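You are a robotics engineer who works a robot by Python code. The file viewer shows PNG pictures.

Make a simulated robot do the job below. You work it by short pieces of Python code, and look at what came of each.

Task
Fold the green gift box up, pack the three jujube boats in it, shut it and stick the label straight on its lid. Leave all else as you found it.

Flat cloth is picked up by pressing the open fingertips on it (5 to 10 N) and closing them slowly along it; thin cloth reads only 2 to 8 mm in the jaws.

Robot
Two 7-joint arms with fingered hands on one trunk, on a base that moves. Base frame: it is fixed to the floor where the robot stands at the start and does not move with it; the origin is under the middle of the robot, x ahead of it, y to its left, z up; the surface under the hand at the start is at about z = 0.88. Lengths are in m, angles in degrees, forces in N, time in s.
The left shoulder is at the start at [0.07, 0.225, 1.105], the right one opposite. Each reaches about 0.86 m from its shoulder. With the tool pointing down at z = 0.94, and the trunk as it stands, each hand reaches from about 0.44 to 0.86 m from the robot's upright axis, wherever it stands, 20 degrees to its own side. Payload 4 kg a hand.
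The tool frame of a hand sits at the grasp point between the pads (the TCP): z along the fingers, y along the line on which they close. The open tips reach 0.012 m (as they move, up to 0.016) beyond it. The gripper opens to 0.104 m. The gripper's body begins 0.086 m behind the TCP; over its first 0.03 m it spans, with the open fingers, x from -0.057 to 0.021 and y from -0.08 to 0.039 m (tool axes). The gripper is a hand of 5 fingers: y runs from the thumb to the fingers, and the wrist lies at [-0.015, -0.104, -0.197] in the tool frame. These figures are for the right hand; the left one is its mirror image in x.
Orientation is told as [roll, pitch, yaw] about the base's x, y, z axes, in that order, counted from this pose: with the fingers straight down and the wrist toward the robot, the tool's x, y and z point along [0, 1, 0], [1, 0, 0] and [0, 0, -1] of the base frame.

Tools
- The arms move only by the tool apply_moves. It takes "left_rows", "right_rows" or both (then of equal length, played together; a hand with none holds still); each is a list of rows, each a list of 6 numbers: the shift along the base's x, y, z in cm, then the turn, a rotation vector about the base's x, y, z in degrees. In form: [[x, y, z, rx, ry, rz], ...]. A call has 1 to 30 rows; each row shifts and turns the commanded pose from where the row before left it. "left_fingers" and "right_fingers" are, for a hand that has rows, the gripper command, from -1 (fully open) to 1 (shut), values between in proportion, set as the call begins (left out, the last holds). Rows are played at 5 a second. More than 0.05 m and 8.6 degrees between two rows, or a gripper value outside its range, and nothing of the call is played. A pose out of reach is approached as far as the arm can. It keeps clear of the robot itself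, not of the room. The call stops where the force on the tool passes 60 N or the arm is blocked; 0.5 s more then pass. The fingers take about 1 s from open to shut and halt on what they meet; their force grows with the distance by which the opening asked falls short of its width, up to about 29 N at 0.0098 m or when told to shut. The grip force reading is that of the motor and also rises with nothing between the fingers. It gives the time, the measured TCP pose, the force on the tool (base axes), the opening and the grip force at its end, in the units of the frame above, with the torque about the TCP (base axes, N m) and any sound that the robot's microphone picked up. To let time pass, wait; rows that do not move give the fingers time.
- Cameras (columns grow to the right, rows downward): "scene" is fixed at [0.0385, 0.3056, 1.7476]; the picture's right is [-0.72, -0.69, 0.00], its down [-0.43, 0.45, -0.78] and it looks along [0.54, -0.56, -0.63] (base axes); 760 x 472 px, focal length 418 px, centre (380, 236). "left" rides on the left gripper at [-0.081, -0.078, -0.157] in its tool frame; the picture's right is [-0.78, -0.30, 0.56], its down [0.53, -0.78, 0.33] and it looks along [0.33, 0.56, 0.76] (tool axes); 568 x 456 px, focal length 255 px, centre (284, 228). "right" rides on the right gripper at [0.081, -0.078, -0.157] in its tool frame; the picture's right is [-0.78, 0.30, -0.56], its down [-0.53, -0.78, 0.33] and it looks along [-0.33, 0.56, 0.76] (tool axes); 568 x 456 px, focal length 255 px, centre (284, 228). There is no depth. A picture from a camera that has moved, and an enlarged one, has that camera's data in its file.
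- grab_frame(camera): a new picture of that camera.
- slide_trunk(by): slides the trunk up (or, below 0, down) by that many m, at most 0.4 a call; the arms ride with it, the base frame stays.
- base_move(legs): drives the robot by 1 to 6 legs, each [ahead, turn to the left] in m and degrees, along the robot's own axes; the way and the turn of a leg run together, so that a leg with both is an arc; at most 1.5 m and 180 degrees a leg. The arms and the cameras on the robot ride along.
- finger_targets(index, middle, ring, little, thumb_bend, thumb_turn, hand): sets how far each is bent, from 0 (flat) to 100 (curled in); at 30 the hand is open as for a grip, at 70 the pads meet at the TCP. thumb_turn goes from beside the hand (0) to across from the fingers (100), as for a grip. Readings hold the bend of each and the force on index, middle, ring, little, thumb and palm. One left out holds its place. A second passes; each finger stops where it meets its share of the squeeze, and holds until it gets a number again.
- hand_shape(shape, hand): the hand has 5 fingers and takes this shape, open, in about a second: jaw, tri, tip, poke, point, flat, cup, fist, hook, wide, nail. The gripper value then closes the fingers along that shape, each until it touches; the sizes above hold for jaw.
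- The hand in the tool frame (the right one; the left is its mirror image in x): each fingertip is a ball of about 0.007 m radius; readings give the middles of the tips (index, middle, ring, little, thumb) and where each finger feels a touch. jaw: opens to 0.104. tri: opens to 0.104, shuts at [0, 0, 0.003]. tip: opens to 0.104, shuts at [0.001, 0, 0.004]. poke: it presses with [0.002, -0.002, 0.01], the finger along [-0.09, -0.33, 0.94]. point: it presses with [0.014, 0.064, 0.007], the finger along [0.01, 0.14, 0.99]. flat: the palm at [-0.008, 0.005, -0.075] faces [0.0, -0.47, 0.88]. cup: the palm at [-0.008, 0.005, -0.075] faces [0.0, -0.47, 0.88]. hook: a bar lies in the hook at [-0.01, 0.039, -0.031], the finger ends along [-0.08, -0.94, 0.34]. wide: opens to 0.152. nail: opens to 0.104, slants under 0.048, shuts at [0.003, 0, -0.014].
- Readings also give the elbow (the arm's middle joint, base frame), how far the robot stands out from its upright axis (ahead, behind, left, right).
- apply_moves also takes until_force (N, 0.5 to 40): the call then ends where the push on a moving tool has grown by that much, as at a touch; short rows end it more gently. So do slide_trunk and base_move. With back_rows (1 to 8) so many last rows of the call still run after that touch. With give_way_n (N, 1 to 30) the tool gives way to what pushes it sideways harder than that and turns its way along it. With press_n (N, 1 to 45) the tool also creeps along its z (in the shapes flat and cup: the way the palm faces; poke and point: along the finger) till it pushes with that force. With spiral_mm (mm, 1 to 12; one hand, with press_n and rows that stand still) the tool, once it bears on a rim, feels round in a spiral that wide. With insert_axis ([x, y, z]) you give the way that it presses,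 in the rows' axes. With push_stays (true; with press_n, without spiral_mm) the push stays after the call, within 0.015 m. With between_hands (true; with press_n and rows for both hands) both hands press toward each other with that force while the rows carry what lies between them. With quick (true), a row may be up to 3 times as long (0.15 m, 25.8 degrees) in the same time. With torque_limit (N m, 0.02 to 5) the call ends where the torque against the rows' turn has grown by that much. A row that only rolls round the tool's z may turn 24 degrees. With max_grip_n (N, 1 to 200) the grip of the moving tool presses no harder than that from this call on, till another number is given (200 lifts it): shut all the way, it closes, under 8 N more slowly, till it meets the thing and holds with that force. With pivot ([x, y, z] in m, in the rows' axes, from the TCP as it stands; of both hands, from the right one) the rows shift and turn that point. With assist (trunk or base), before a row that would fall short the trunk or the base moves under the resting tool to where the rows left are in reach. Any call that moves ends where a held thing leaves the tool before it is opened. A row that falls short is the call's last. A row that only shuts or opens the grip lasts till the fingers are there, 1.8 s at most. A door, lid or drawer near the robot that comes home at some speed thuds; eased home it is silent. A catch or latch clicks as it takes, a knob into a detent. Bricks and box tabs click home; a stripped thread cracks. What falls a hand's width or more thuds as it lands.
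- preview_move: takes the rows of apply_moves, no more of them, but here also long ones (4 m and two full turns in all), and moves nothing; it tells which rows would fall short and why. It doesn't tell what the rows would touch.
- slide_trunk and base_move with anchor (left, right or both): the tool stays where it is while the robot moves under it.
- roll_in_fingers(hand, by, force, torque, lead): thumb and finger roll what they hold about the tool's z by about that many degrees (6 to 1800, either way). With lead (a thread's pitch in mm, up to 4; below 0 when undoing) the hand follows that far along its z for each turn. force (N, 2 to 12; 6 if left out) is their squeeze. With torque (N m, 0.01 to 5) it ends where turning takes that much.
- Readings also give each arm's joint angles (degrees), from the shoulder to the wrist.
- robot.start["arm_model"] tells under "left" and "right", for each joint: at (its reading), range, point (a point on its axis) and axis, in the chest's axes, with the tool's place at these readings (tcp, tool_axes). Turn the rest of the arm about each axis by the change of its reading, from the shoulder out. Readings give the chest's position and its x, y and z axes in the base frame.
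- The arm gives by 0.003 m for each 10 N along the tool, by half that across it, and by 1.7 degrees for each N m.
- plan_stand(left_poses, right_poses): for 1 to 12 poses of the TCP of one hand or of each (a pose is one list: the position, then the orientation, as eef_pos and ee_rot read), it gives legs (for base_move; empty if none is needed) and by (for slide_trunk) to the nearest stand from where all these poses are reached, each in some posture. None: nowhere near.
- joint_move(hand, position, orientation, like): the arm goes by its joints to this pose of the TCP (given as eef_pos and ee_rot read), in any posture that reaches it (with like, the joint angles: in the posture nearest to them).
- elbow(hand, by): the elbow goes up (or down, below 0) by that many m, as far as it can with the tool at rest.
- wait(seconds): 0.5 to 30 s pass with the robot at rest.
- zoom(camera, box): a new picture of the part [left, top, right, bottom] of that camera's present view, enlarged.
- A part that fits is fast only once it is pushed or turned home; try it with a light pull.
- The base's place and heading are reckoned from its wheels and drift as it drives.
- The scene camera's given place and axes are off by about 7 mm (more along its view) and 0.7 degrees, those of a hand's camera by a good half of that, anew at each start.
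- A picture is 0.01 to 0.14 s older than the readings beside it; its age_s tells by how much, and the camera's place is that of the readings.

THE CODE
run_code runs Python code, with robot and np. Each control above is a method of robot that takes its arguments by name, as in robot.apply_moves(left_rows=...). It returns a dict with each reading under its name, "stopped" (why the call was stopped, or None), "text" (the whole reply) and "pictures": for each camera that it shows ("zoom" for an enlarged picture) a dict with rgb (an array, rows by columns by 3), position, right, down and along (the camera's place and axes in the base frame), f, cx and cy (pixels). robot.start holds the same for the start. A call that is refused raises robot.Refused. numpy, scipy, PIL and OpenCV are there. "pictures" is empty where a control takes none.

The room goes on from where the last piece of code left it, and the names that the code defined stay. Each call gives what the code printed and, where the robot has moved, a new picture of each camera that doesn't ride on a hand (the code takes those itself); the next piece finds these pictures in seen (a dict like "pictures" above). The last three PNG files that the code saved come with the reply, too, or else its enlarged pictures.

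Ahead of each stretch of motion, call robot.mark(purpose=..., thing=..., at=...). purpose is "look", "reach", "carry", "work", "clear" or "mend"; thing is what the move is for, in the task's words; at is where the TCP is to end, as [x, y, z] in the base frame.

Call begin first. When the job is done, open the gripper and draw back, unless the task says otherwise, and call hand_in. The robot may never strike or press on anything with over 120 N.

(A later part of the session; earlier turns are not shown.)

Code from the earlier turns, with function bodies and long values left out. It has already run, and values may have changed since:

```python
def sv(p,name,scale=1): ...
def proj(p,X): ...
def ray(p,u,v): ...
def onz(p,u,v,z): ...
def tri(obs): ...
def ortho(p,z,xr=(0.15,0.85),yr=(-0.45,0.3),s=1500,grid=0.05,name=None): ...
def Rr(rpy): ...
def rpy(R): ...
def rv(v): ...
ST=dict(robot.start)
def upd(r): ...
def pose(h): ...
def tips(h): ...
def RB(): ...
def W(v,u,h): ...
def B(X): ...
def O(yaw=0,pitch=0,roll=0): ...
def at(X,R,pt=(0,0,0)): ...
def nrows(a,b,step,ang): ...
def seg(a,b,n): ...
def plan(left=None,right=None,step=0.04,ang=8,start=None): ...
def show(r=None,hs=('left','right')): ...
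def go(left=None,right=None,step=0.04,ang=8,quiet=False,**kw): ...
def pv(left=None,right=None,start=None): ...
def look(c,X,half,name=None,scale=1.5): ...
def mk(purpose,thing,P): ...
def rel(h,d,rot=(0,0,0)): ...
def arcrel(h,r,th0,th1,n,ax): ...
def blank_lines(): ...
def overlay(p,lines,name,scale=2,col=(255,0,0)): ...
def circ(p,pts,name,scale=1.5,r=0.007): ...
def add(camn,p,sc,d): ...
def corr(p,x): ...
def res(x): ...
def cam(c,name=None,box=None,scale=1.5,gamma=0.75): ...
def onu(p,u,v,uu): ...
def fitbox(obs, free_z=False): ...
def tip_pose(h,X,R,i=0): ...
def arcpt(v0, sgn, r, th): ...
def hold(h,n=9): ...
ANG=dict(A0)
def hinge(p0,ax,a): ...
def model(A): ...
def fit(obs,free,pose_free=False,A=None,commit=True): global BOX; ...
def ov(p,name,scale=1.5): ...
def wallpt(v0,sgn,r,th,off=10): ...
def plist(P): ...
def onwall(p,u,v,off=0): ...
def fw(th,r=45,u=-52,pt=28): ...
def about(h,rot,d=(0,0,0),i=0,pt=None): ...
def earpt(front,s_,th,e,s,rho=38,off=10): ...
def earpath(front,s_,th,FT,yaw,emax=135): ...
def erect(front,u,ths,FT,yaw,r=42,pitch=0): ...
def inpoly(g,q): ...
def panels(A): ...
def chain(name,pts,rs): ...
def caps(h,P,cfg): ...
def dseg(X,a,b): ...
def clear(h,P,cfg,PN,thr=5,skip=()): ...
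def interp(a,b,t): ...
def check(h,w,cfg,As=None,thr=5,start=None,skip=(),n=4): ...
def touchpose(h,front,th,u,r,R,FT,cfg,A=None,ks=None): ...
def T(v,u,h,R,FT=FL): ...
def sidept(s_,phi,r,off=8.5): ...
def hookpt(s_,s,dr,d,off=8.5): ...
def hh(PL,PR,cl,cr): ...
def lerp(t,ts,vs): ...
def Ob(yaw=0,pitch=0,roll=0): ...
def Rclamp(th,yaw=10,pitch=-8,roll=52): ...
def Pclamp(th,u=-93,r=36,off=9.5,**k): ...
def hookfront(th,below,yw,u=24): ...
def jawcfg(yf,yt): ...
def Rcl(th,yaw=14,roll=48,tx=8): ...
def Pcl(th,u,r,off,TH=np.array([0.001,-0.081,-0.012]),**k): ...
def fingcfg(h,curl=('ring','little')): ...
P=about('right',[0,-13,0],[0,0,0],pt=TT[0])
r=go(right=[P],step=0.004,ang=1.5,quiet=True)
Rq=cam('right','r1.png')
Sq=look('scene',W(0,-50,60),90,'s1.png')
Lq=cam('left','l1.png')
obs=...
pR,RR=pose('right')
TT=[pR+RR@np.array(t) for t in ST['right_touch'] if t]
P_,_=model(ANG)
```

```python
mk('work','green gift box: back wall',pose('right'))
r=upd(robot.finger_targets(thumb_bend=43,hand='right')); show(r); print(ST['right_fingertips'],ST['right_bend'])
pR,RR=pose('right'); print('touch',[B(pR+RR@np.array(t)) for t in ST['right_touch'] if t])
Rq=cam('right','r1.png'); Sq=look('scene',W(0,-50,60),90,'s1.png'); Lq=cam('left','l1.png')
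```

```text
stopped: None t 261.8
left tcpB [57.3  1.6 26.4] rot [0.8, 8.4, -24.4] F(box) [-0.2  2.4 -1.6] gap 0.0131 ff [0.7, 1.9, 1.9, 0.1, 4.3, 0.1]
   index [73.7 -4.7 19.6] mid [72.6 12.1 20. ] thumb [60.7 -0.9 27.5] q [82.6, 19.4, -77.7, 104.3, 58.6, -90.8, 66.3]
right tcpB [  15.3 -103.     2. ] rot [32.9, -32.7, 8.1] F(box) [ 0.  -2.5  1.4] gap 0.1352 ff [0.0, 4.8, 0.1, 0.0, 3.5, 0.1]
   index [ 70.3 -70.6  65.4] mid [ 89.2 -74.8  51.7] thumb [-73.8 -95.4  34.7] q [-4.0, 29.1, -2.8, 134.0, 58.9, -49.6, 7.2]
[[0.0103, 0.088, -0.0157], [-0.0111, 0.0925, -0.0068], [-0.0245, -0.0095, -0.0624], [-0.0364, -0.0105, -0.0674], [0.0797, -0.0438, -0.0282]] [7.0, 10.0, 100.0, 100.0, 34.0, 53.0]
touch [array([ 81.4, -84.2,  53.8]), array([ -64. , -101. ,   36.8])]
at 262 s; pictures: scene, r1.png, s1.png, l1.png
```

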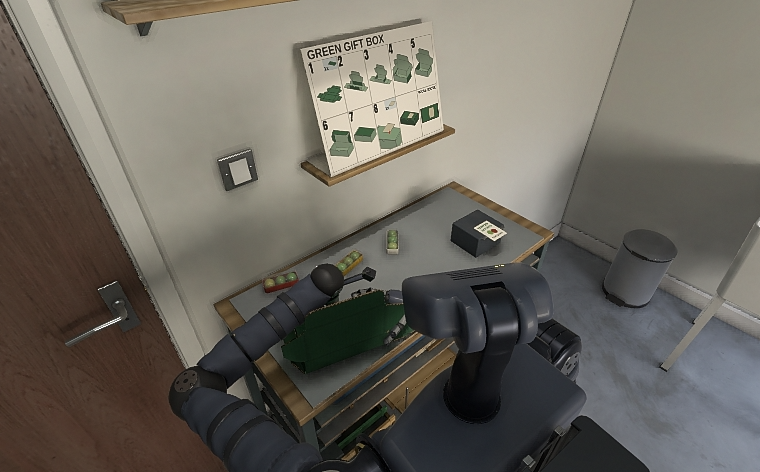

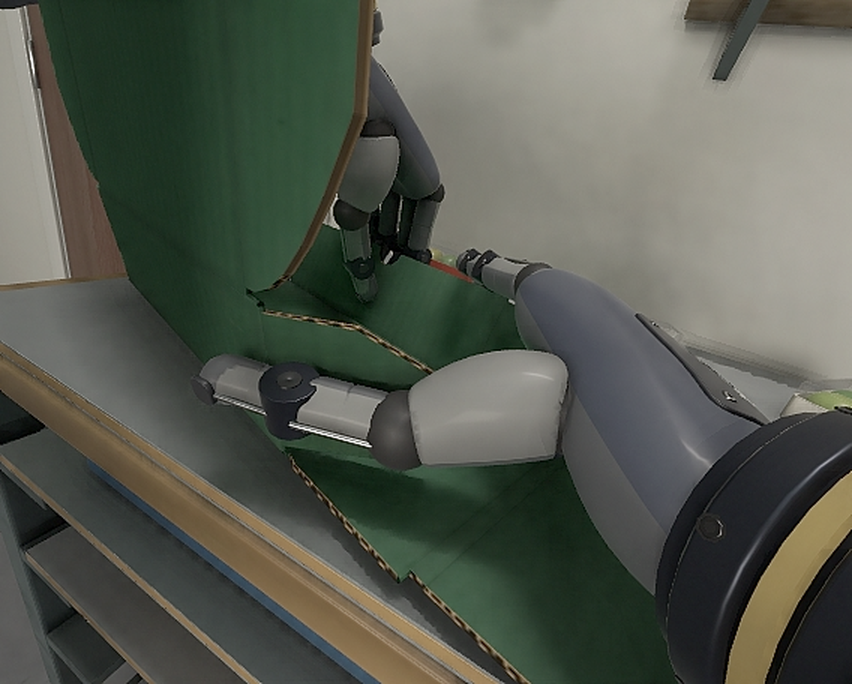

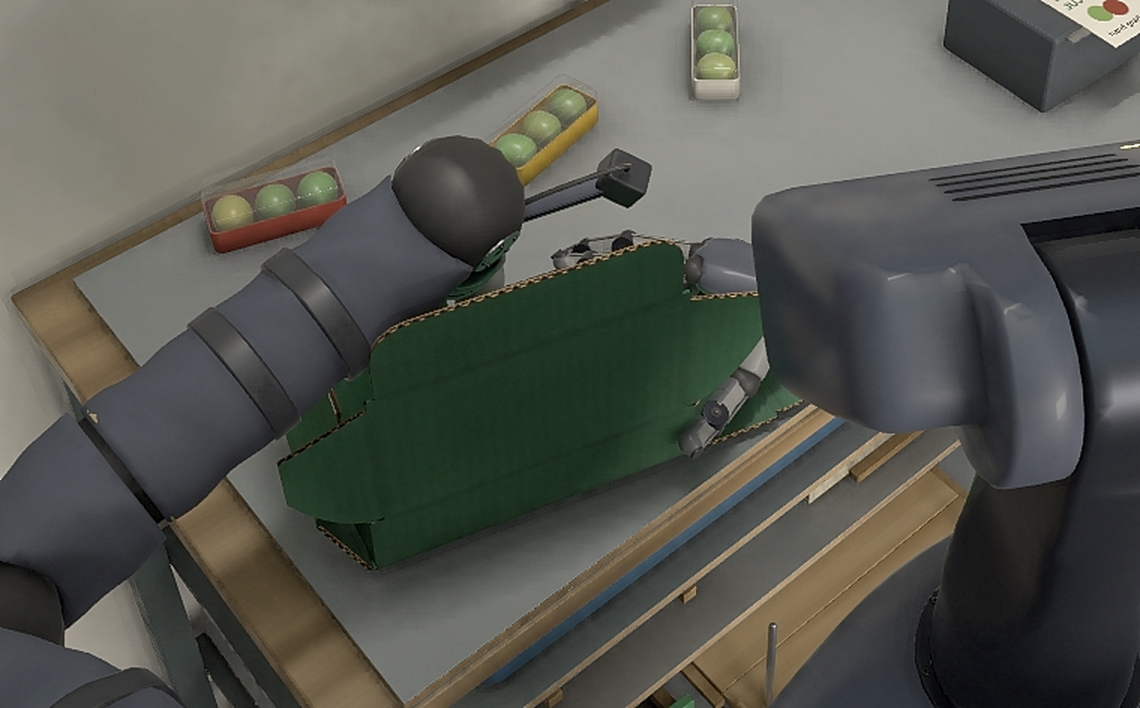

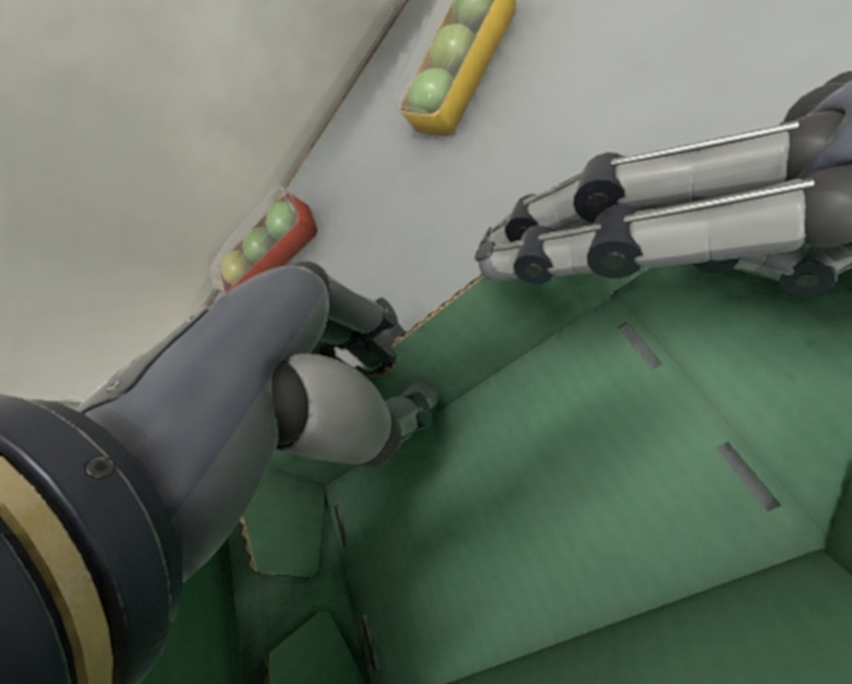

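```python
r=upd(robot.wait(seconds=2)); show(r); print(ST['right_fingertips'],ST['right_bend'],np.round(np.array(r['right_mean force'])@RB(),2),np.round(np.array(r['left_mean force'])@RB(),2))
pR,RR=pose('right'); print('touch',[B(pR+RR@np.array(t)) for t in ST['right_touch'] if t])
Rq=cam('right','r1.png'); Sq=look('scene',W(0,-50,60),90); Lq=cam('left','l1.png'); z2=look('scene',W(-62,-105,35),22,'s2.png')
```

```text
stopped: None t 264.2
left tcpB [56.6  1.9 26.5] rot [0.7, 8.4, -24.4] F(box) [-1.6  1.4 -1.7] gap 0.0136 ff [0.7, 1.5, 1.8, 0.0, 4.2, 0.1]
   index [73.1 -4.5 19.8] mid [71.9 12.4 20.1] thumb [60.  -0.7 27.6] q [82.6, 19.4, -77.7, 104.4, 58.7, -90.8, 66.3]
right tcpB [  15.6 -104.7    3.7] rot [32.9, -33.3, 7.8] F(box) [ 2.4 -1.7  3.4] gap 0.1347 ff [0.0, 7.1, 0.0, 0.0, 3.0, 0.1]
   index [ 70.3 -72.9  67.7] mid [ 86.6 -77.1  51.7] thumb [-75.1 -96.2  39.7] q [-4.0, 28.9, -2.7, 134.1, 58.7, -49.5, 7.3]
[[0.0103, 0.088, -0.0157], [-0.0105, 0.0892, -0.0053], [-0.0245, -0.0095, -0.0624], [-0.0364, -0.0105, -0.0674], [0.0828, -0.0423, -0.0308]] [7.0, 12.0, 100.0, 100.0, 35.0, 50.0] [ 1.66 -2.04  4.44] [-0.82  1.5  -1.92]
touch [array([ 78.8, -85.1,  55.1]), array([ -65. , -102.7,   41. ])]
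at 264 s; pictures: scene, r1.png, l1.png, s2.png
```

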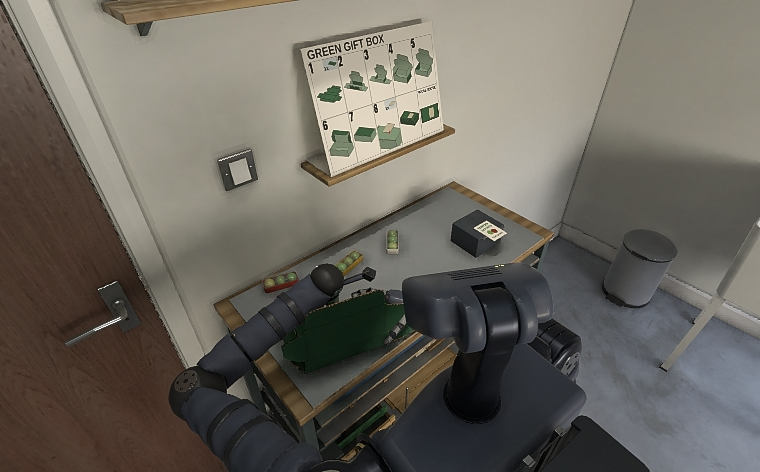

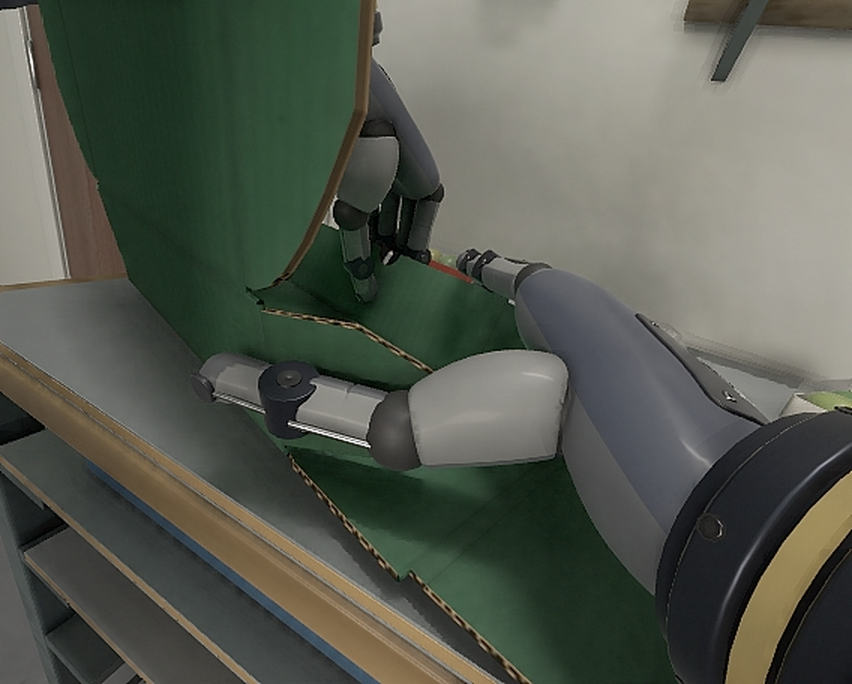

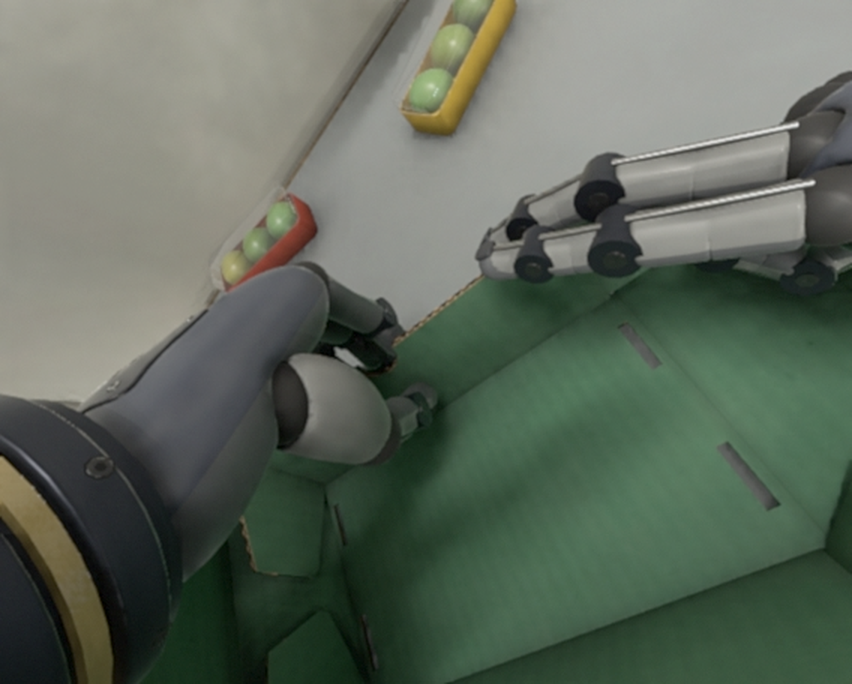

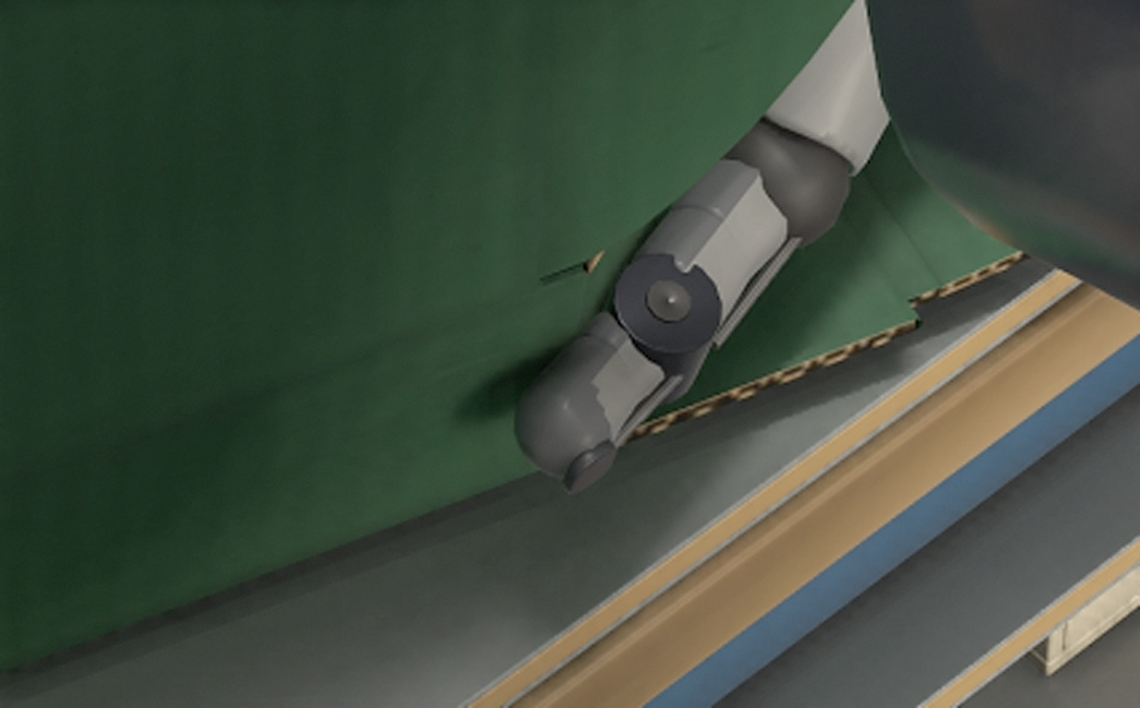

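```python
obs=[(Sq,1.5,dict(dL1=(278,464),cBL=(373,570),lidtipL=(365,410),lidtipR=(692,298))),(Rq,1.5,dict(BtopR=(262,308),sideBR=(400,581),cBR=(289,452),BtopL=(96,181),cBL=(130,280))),
(Lq,1.5,dict(slotFR=(640,346),slotBR=(749,476),slotFL=(340,525),slotBL=(369,643),eFL3=(316,576),eBL3=(328,613),cBR=(824,549),cFL=(326,483)))]
a=fit(obs,['b','l','f','eBL','eFL','tx','ty','dz'],pose_free=True)
def FJ(y): return np.array([0.011,y/1000,0.0045])   # left middle tip
c47=jawcfg(47,47)
def Lhook(s,dr,d,pt,y=47,v=6): u,h=hookpt(1,s,dr,d); return at(W(v,u,h),O(-90,pt),FJ(y))
wrel=[rel('left',[3,0,45]),(W(70,40,135),O(-25,8)),(W(35,150,135),O(-62,-5)),at(W(6,142,108),O(-88,-22),FJ(47))]
cf=[(66,118,42,-22),(82,138,44,-22),(92,158,45,-22),(93,180,45,-22)]
wro=[Lhook(*c) for c in cf]
check('left',wrel,c47,skip=('floor',))
check('left',wro,c47,[dict(sL=s,sL2=(dr-s)/2,sL3=(dr-s)/2,ty=0,dz=0,eFL=max(s,75),eBL=max(s,82)) for s,dr,d,pt in cf],start=wrel[-1])
print([[(n,np.round(b)) for n,a,b,r_ in caps('left',P,c47) if r_==7.5] for P in wro])
r=pv(left=wrel+wro+[(W(-5,100,28),O(-90,0))])
```

```text
{'b': 77.0, 'l': 1.3, 'f': 85.0, 'eBL': 84.5, 'eFL': 72.0, 'tx': 0.1, 'ty': 4.8, 'dz': 3.0} c [ 0.5646 -0.0951  0.8905] yaw -21.7 res [ 0.4  1.5  1.4  0.4  0.5 -0.3  0.4 -1.7 -0.3 -0.1 -1.  -0.  -3.9  0.
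  0.3  2.5 -4.2 -1.5 -1.8 -0.6 -2.4 -1.7  0.5  0.4 -0.6 -0.6 -0.  -0.2
 -0.6 -1.1  1.4  1.1 -0.1 -0.6]
0 {}
1 {}
2 {}
3 {}
0 {'index-inL': -2.5, 'mid-inL': -2.5, 'ring-inL': 0.5}
1 {'index-inL': -3.5, 'mid-inL': -3.6, 'ring-inL': -0.1}
2 {'index-inL': -3.8, 'mid-inL': -3.8, 'ring-inL': 0.0}
3 {'index-inL': -4.6, 'mid-inL': -4.8, 'ring-inL': -1.2}
[[('thumb', array([ -5., 203.,  61.]))], [('thumb', array([ -5., 172.,  60.]))], [('thumb', array([ -5., 151.,  49.]))], [('thumb', array([ -5., 143.,  33.]))]]
every row is in reach
left fingertips at the last pose, as now bent (base frame): [[0.583, -0.016, 0.916], [0.599, -0.02, 0.916], [0.615, -0.026, 0.919], [0.62, -0.055, 0.932], [0.592, -0.003, 0.922]]
at 264 s; pictures: scene
```

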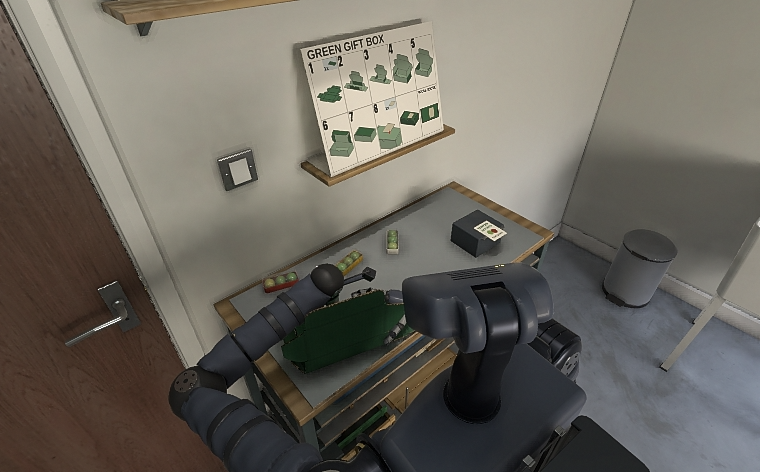

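```python
mk('clear','green gift box: front wall',wrel[1])
r=upd(robot.apply_moves(left_rows=[[0]*6]*2,left_fingers=-0.08,max_grip_n=200))
r=go(left=wrel[:2],step=0.025,quiet=True); show(r); print(ST['left_fingertips'],ST['right_bend'])
pR,RR=pose('right'); print('touch',[B(pR+RR@np.array(t)) for t in ST['right_touch'] if t])
Rq=cam('right','r1.png'); Sq=look('scene',W(0,-50,60),90,'s1.png'); Lq=cam('left','l1.png')
```

```text
stopped: None t 268.5
  > left joints allow a turn about the tool's z of: [110.0, -130.0]
left tcpB [ 69.   40.5 137.5] rot [0.3, 8.2, -46.7] F(box) [0.2 0.3 0.4] gap 0.0564 ff [0.1, 0.0, 0.0, 0.1, 0.0, 0.1]
   index [ 97.9  20.5 128.2] mid [105.3  35.5 128.9] thumb [ 36.9  55.5 139.9] q [89.8, 24.1, -66.1, 97.3, 75.9, -90.0, 33.4]
right tcpB [  13.9 -103.2    2.8] rot [32.9, -32.7, 8.0] F(box) [1.7 0.6 2.8] gap 0.1324 ff [0.1, 5.5, 0.0, 0.0, 2.0, 0.1]
   index [ 69.4 -71.4  66.2] mid [ 86.4 -76.7  49.3] thumb [-74.5 -92.6  44.4] q [-3.8, 29.0, -2.9, 134.0, 58.5, -49.9, 7.6]
[[-0.0059, 0.0357, 0.0043], [0.0108, 0.0359, 0.0036], [0.0279, 0.0365, 0.0003], [0.0434, 0.0364, -0.0116], [0.0, -0.0354, 0.0027]] [7.0, 12.0, 100.0, 100.0, 35.0, 47.0]
touch [array([ 78.9, -85.4,  54.4]), array([-65.4, -98. ,  44.1])]
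at 269 s; pictures: scene, r1.png, s1.png, l1.png
```

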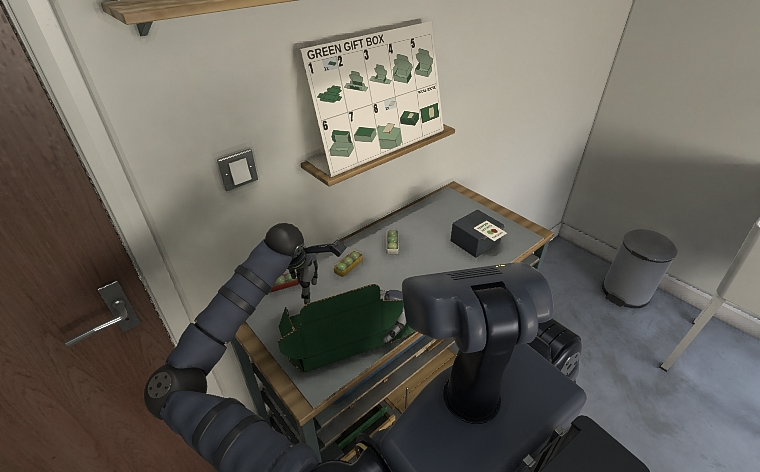

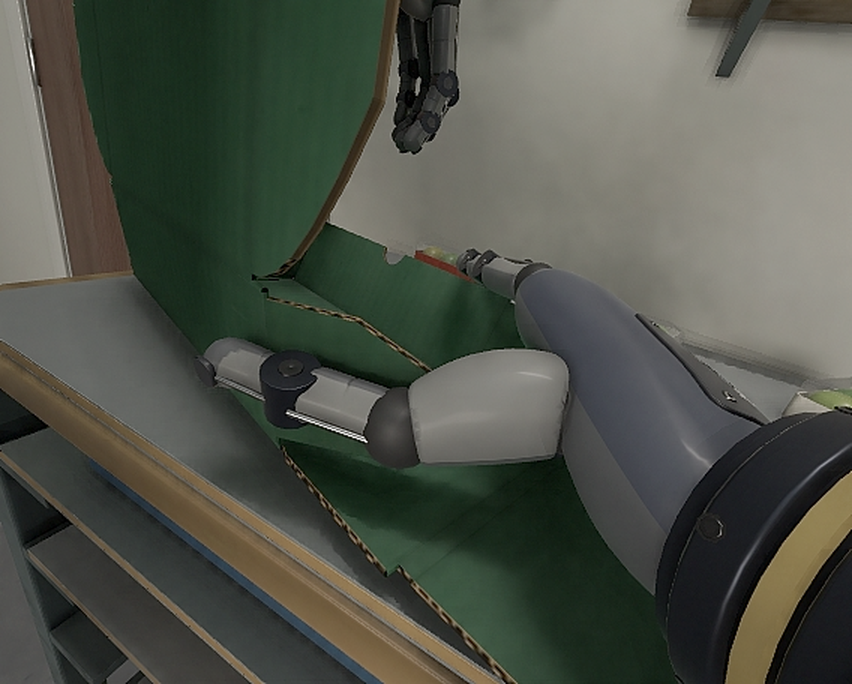

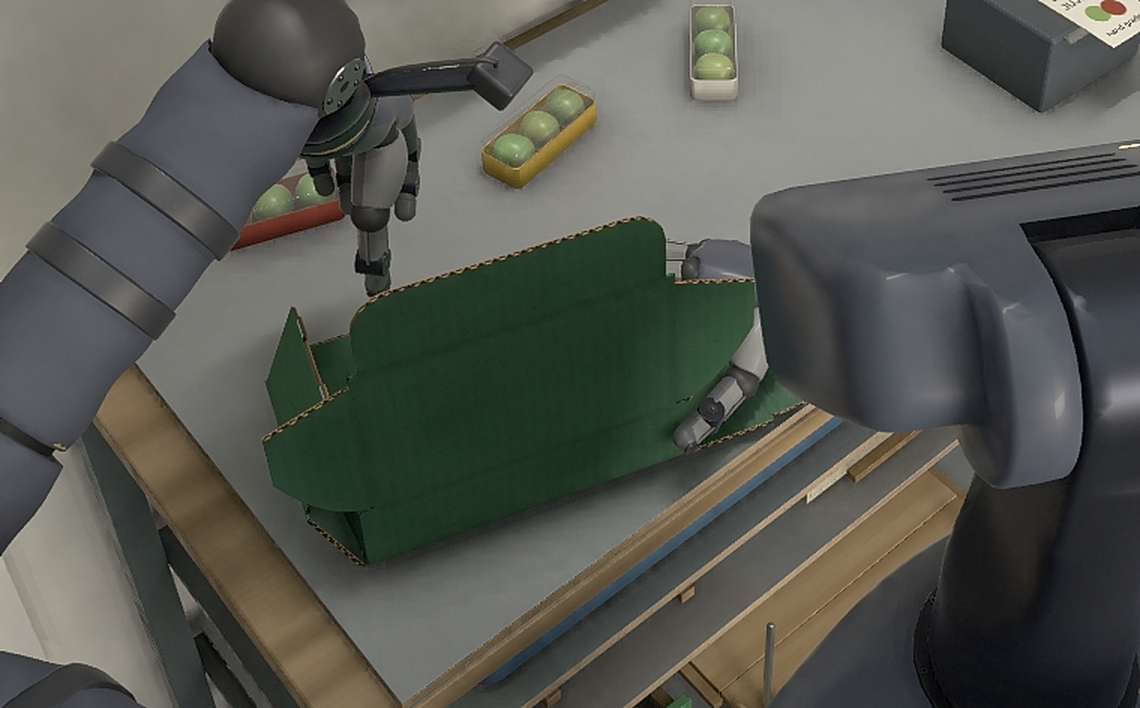

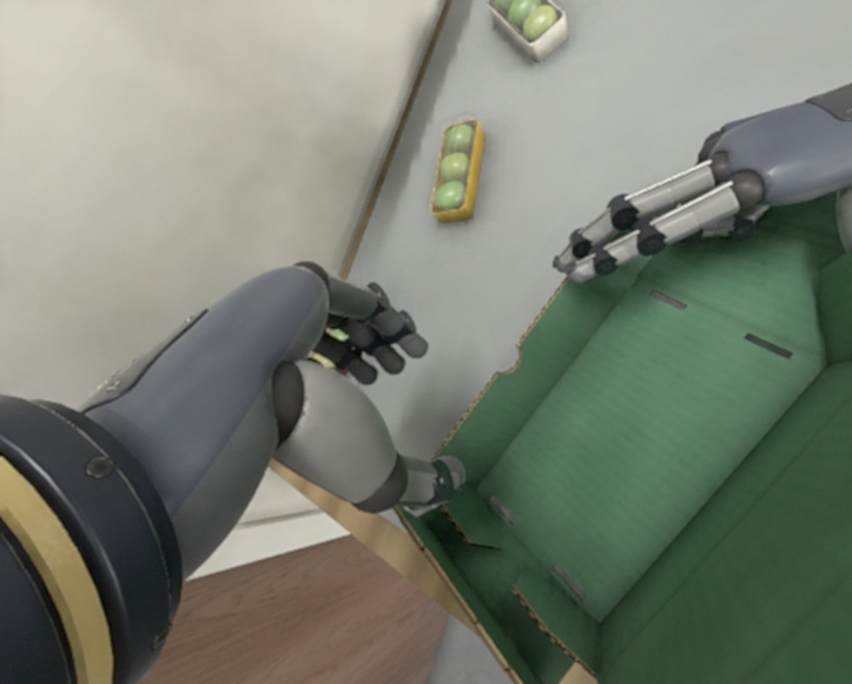

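```python
obs=[(Sq,1.5,dict(dL1=(263,440),cBL=(365,565),lidtipL=(350,388),lidtipR=(676,281),inFL=(293,308),sideFL=(266,383))),(Rq,1.5,dict(BtopR=(264,291),sideBR=(386,574),cBR=(281,440),BtopL=(112,175),cBL=(134,274),nL=(385,246),nR=(405,255))),
(Lq,1.5,dict(slotFR=(668,299),slotBR=(769,345),slotFL=(502,509),slotBL=(569,581),cBR=(826,364),cBL=(601,623),nL=(499,372),nR=(517,348),eFL3=(500,547),eFL2=(468,541),inFL=(394,508)))]
a=fit(obs,['b','l','f','eFL','tx','ty','dz','sL','sL2'],pose_free=True)
ov(Lq,'l1.png')
c36=jawcfg(36,36)
def Lhook(s,dr,d,pt,y=36,v=5): u,h=hookpt(1,s,dr,d); return at(W(v,u,h),O(-90,pt),FJ(y))
wrel=[(W(40,150,140),O(-60,-5)),at(W(7,140,112),O(-88,-22),FJ(36))]
cf=[(66,118,42,-22),(82,138,44,-22),(92,158,45,-22),(93,180,45,-22)]
wro=[Lhook(*c) for c in cf]
check('left',wrel,c36,skip=('floor',))
check('left',wro,c36,[dict(sL=s,sL2=(dr-s)/2,sL3=(dr-s)/2,ty=0,dz=0,eFL=max(s,75),eBL=max(s,82)) for s,dr,d,pt in cf],start=wrel[-1])
print([[(n,np.round(b)) for n,a,b,r_ in caps('left',P,c36) if r_==7.5] for P in wro])
r=pv(left=wrel+wro+[(W(-5,100,28),O(-90,0))])
```

```text
{'b': 80.0, 'l': 2.7, 'f': 75.4, 'eFL': 78.4, 'tx': -0.5, 'ty': 4.8, 'dz': 5.6, 'sL': 64.1, 'sL2': 24.5} c [ 0.5654 -0.0956  0.8905] yaw -23.5 res [-0.2  2.8  2.1 -0.3 -1.  -0.2  0.6 -0.6 -0.1  0.3 -1.9 -1.5  0.   0.2
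  0.7  0.3 -2.3  1.2  0.1  4.  -0.9 -0.4  0.5  0.2  1.1 -0.2 -0.2  0.2
 -1.8 -0.4  0.3  0.  -1.6 -1.   3.4  1.4  0.3  2.2 -1.2  0.5  0.1 -1.5
  0.3  0.2  0.7  2.  -1.3 -3.9]
0 {}
1 {}
0 {'index-inL': -2.6, 'mid-inL': -3.1, 'ring-inL': -0.1}
1 {'index-inL': -3.5, 'mid-inL': -3.9, 'ring-inL': -0.6}
2 {'index-inL': -3.8, 'mid-inL': -3.6, 'ring-inL': -0.1}
3 {'index-inL': -4.2, 'mid-inL': -4.3, 'ring-inL': -0.9}
[[('thumb', array([ -6., 183.,  69.]))], [('thumb', array([ -6., 152.,  68.]))], [('thumb', array([ -6., 130.,  57.]))], [('thumb', array([ -6., 122.,  41.]))]]
every row is in reach
left fingertips at the last pose, as now bent (base frame): [[0.581, -0.033, 0.913], [0.596, -0.04, 0.913], [0.612, -0.048, 0.917], [0.625, -0.055, 0.929], [0.614, 0.03, 0.914]]
at 269 s; pictures: scene, l1.png
```

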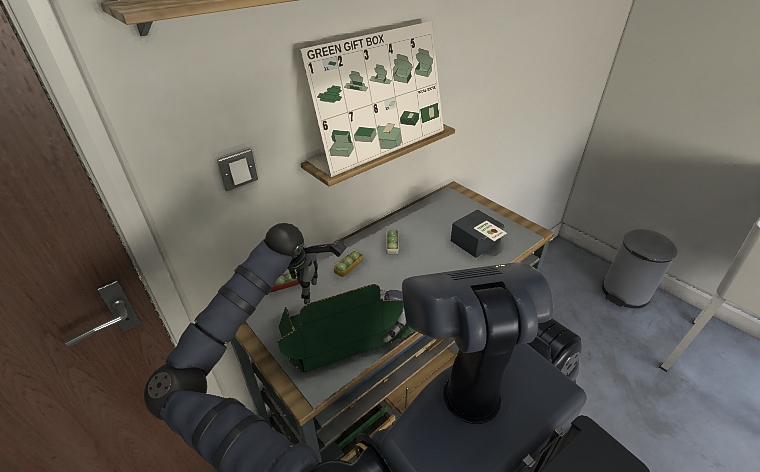

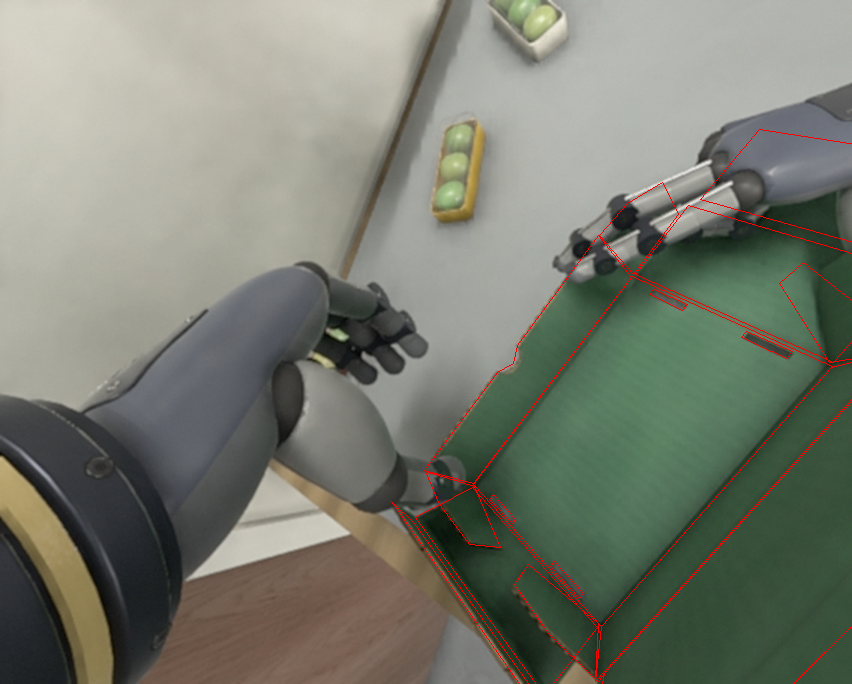

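```python
mk('work','green gift box: left inner wall',wro[-1])
r=go(left=wrel,step=0.035,ang=8,quiet=True)
r=go(left=wro,step=0.009,ang=4,quiet=True); show(r); print(ST['left_fingertips'],ST['right_bend'])
Rq=cam('right','r1.png'); Sq=look('scene',W(0,20,60),80,'s1.png'); Lq=cam('left','l1.png')
```

```text
stopped: None t 274.2
  > left joints allow a turn about the tool's z of: [130.0, -250.0]
left tcpB [-4.6 91.2 59.3] rot [0.0, -22.0, -113.2] F(box) [-1.3  0.9  3.8] gap 0.0568 ff [0.7, 2.8, 0.1, 0.1, 0.0, 0.0]
   index [-10.4  56.4  68.7] mid [ 5.8 56.5 70.7] thumb [ -4.8 123.   43.6] q [58.1, 40.7, -46.5, 97.1, 116.9, -78.7, -55.1]
right tcpB [  13.9 -101.9    3.9] rot [32.8, -33.0, 8.0] F(box) [ 0.1 -1.   2.8] gap 0.1313 ff [0.1, 5.0, 0.1, 0.0, 2.2, 0.0]
   index [ 68.  -68.6  67.6] mid [ 84.7 -71.2  53.1] thumb [-74.8 -93.9  46.3] q [-4.3, 28.9, -2.9, 134.0, 58.7, -49.3, 6.9]
[[-0.0059, 0.0357, 0.0043], [0.0103, 0.0364, 0.0025], [0.0279, 0.0365, 0.0003], [0.0434, 0.0364, -0.0116], [0.0, -0.0354, 0.0027]] [7.0, 11.0, 100.0, 100.0, 43.0, 46.0]
at 274 s; pictures: scene, r1.png, s1.png, l1.png
```

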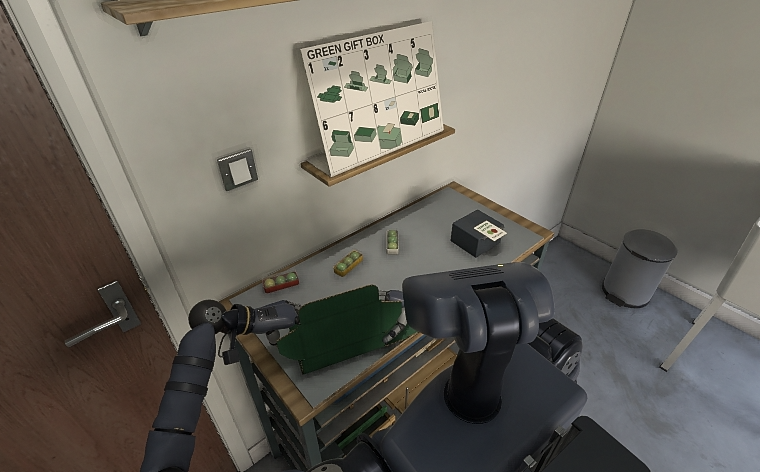

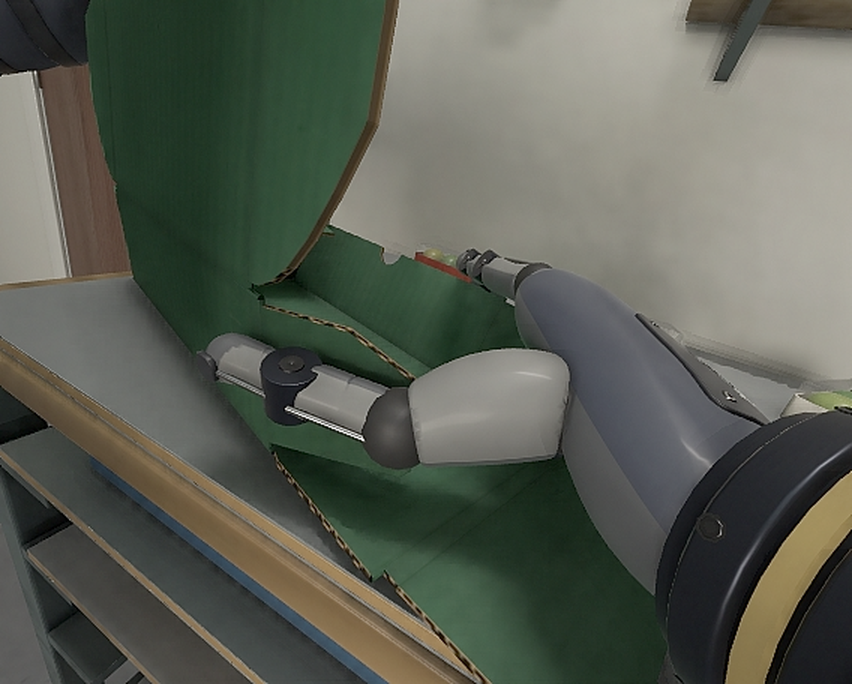

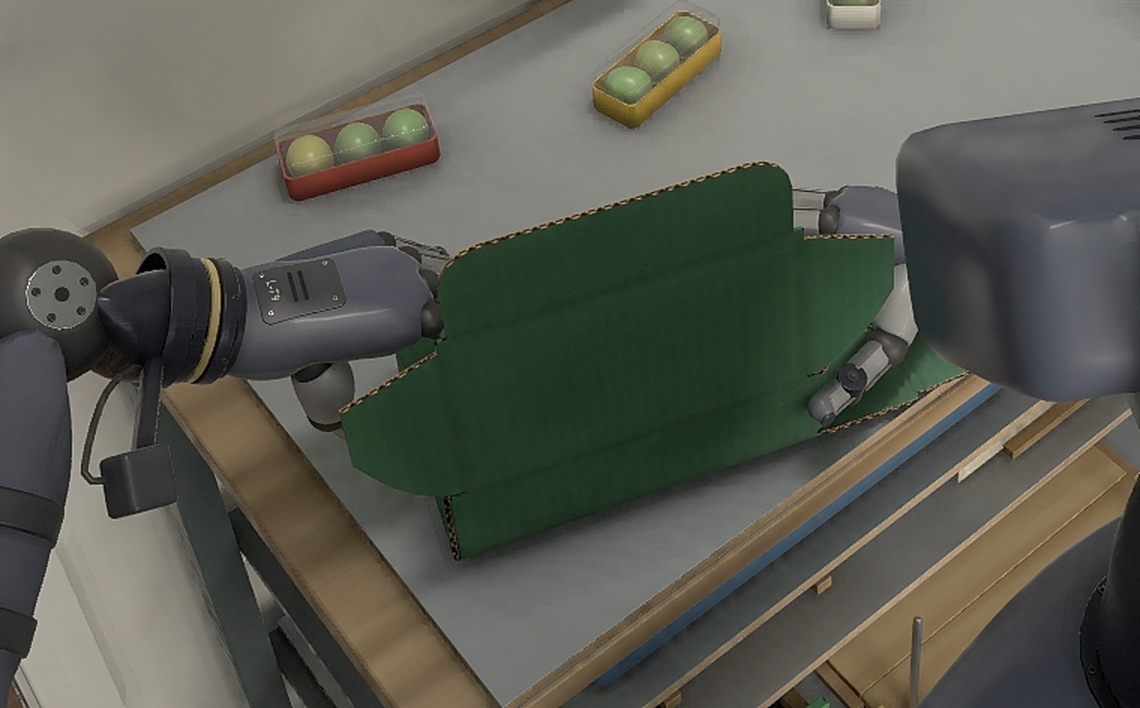

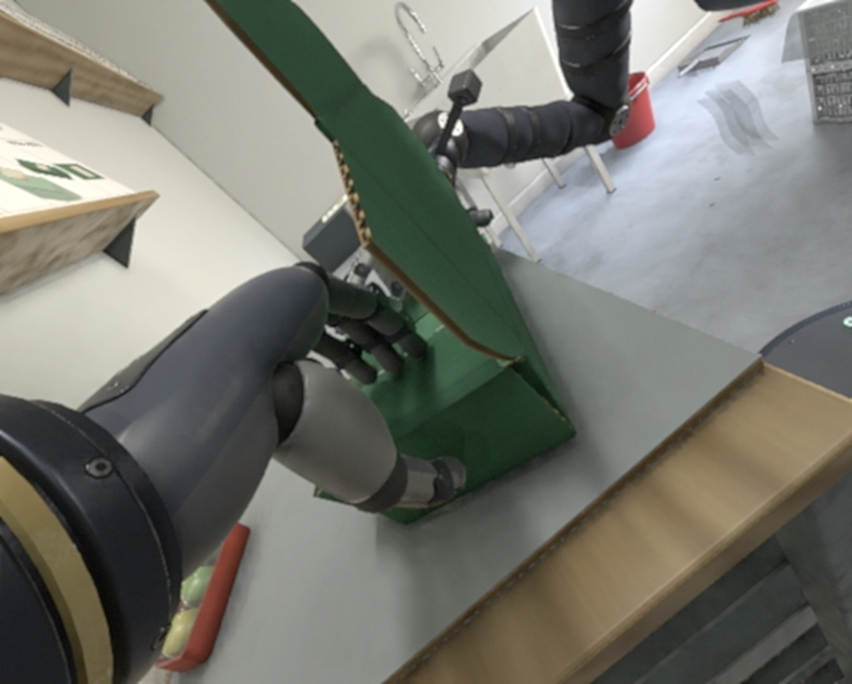

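```python
show()
ps=look('scene',W(0,0,20),70,'a.png'); pl=cam('left','b.png'); pr=cam('right','c.png')
```

```text
left tcpB [-4.6 91.2 59.3] rot [0.0, -22.0, -113.2] F(box) [-1.3  0.9  3.8] gap 0.0568 ff [0.7, 2.8, 0.1, 0.1, 0.0, 0.0]
   index [-10.4  56.4  68.7] mid [ 5.8 56.5 70.7] thumb [ -4.8 123.   43.6] q [58.1, 40.7, -46.5, 97.1, 116.9, -78.7, -55.1]
right tcpB [  13.9 -101.9    3.9] rot [32.8, -33.0, 8.0] F(box) [ 0.1 -1.   2.8] gap 0.1313 ff [0.1, 5.0, 0.1, 0.0, 2.2, 0.0]
   index [ 68.  -68.6  67.6] mid [ 84.7 -71.2  53.1] thumb [-74.8 -93.9  46.3] q [-4.3, 28.9, -2.9, 134.0, 58.7, -49.3, 6.9]
at 274 s; pictures: a.png, b.png, c.png
```

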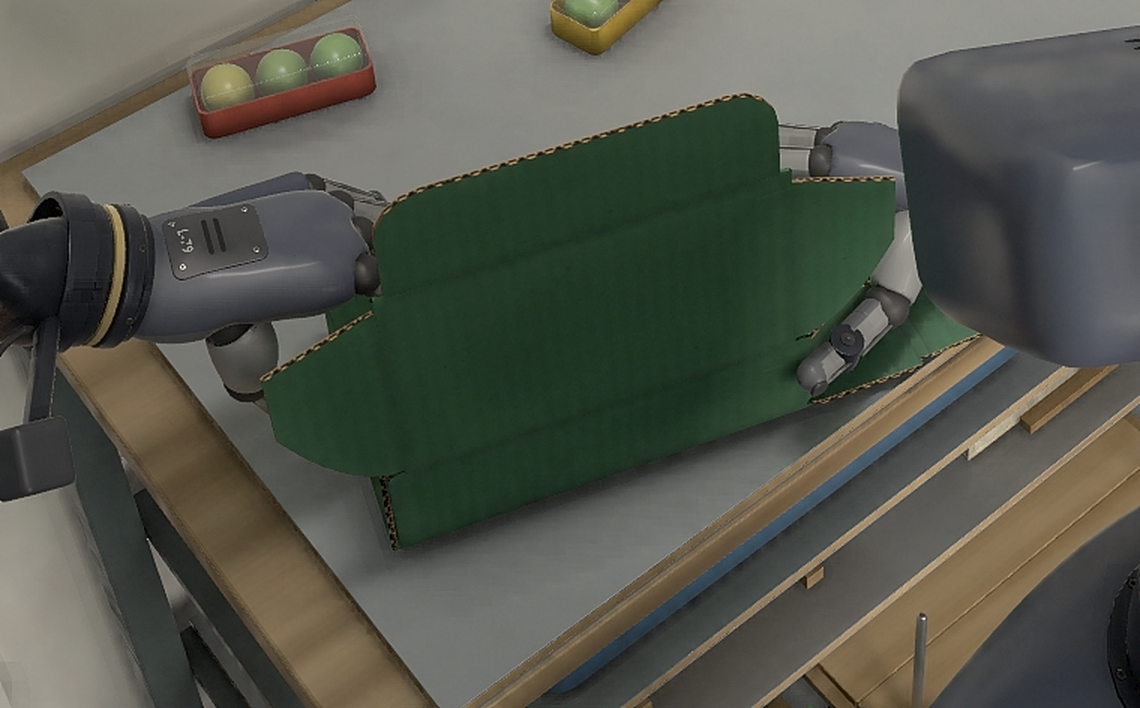

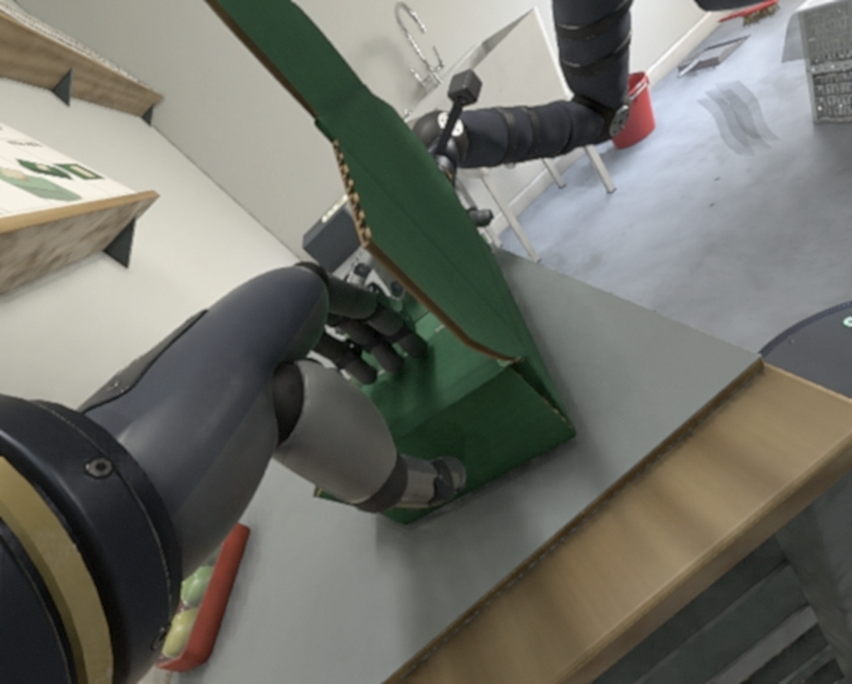

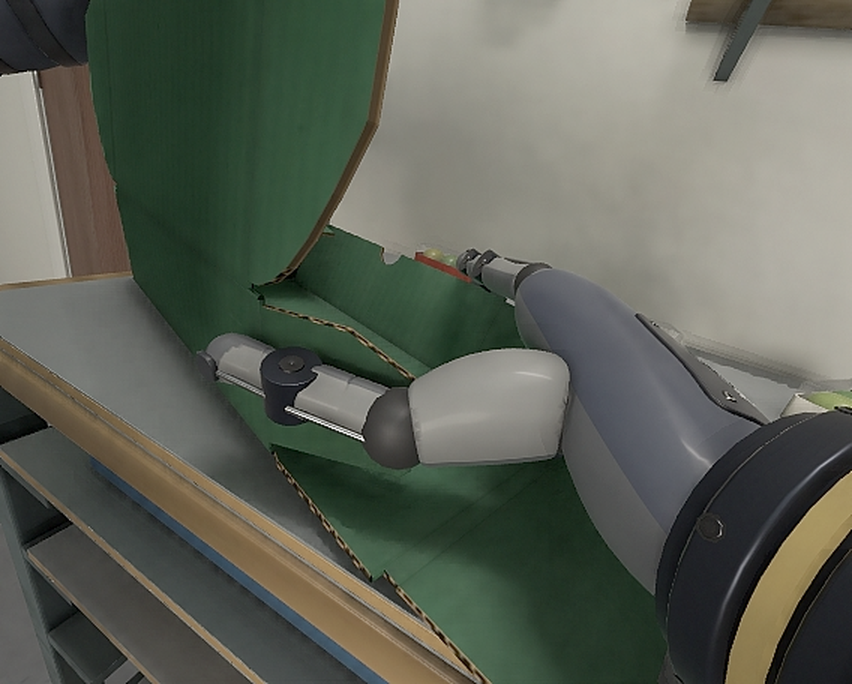

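```python
ANG.update(sL=90,sL2=45,sL3=45,ty=0,dz=0,tx=0,eFL=90,eBL=90)
pl=look('left',W(-20,103,25),80,'b.png')
ov(ps,'a.png'); ov(pl,'c.png')
```

```text
at 274 s; pictures: b.png, a.png, c.png
```

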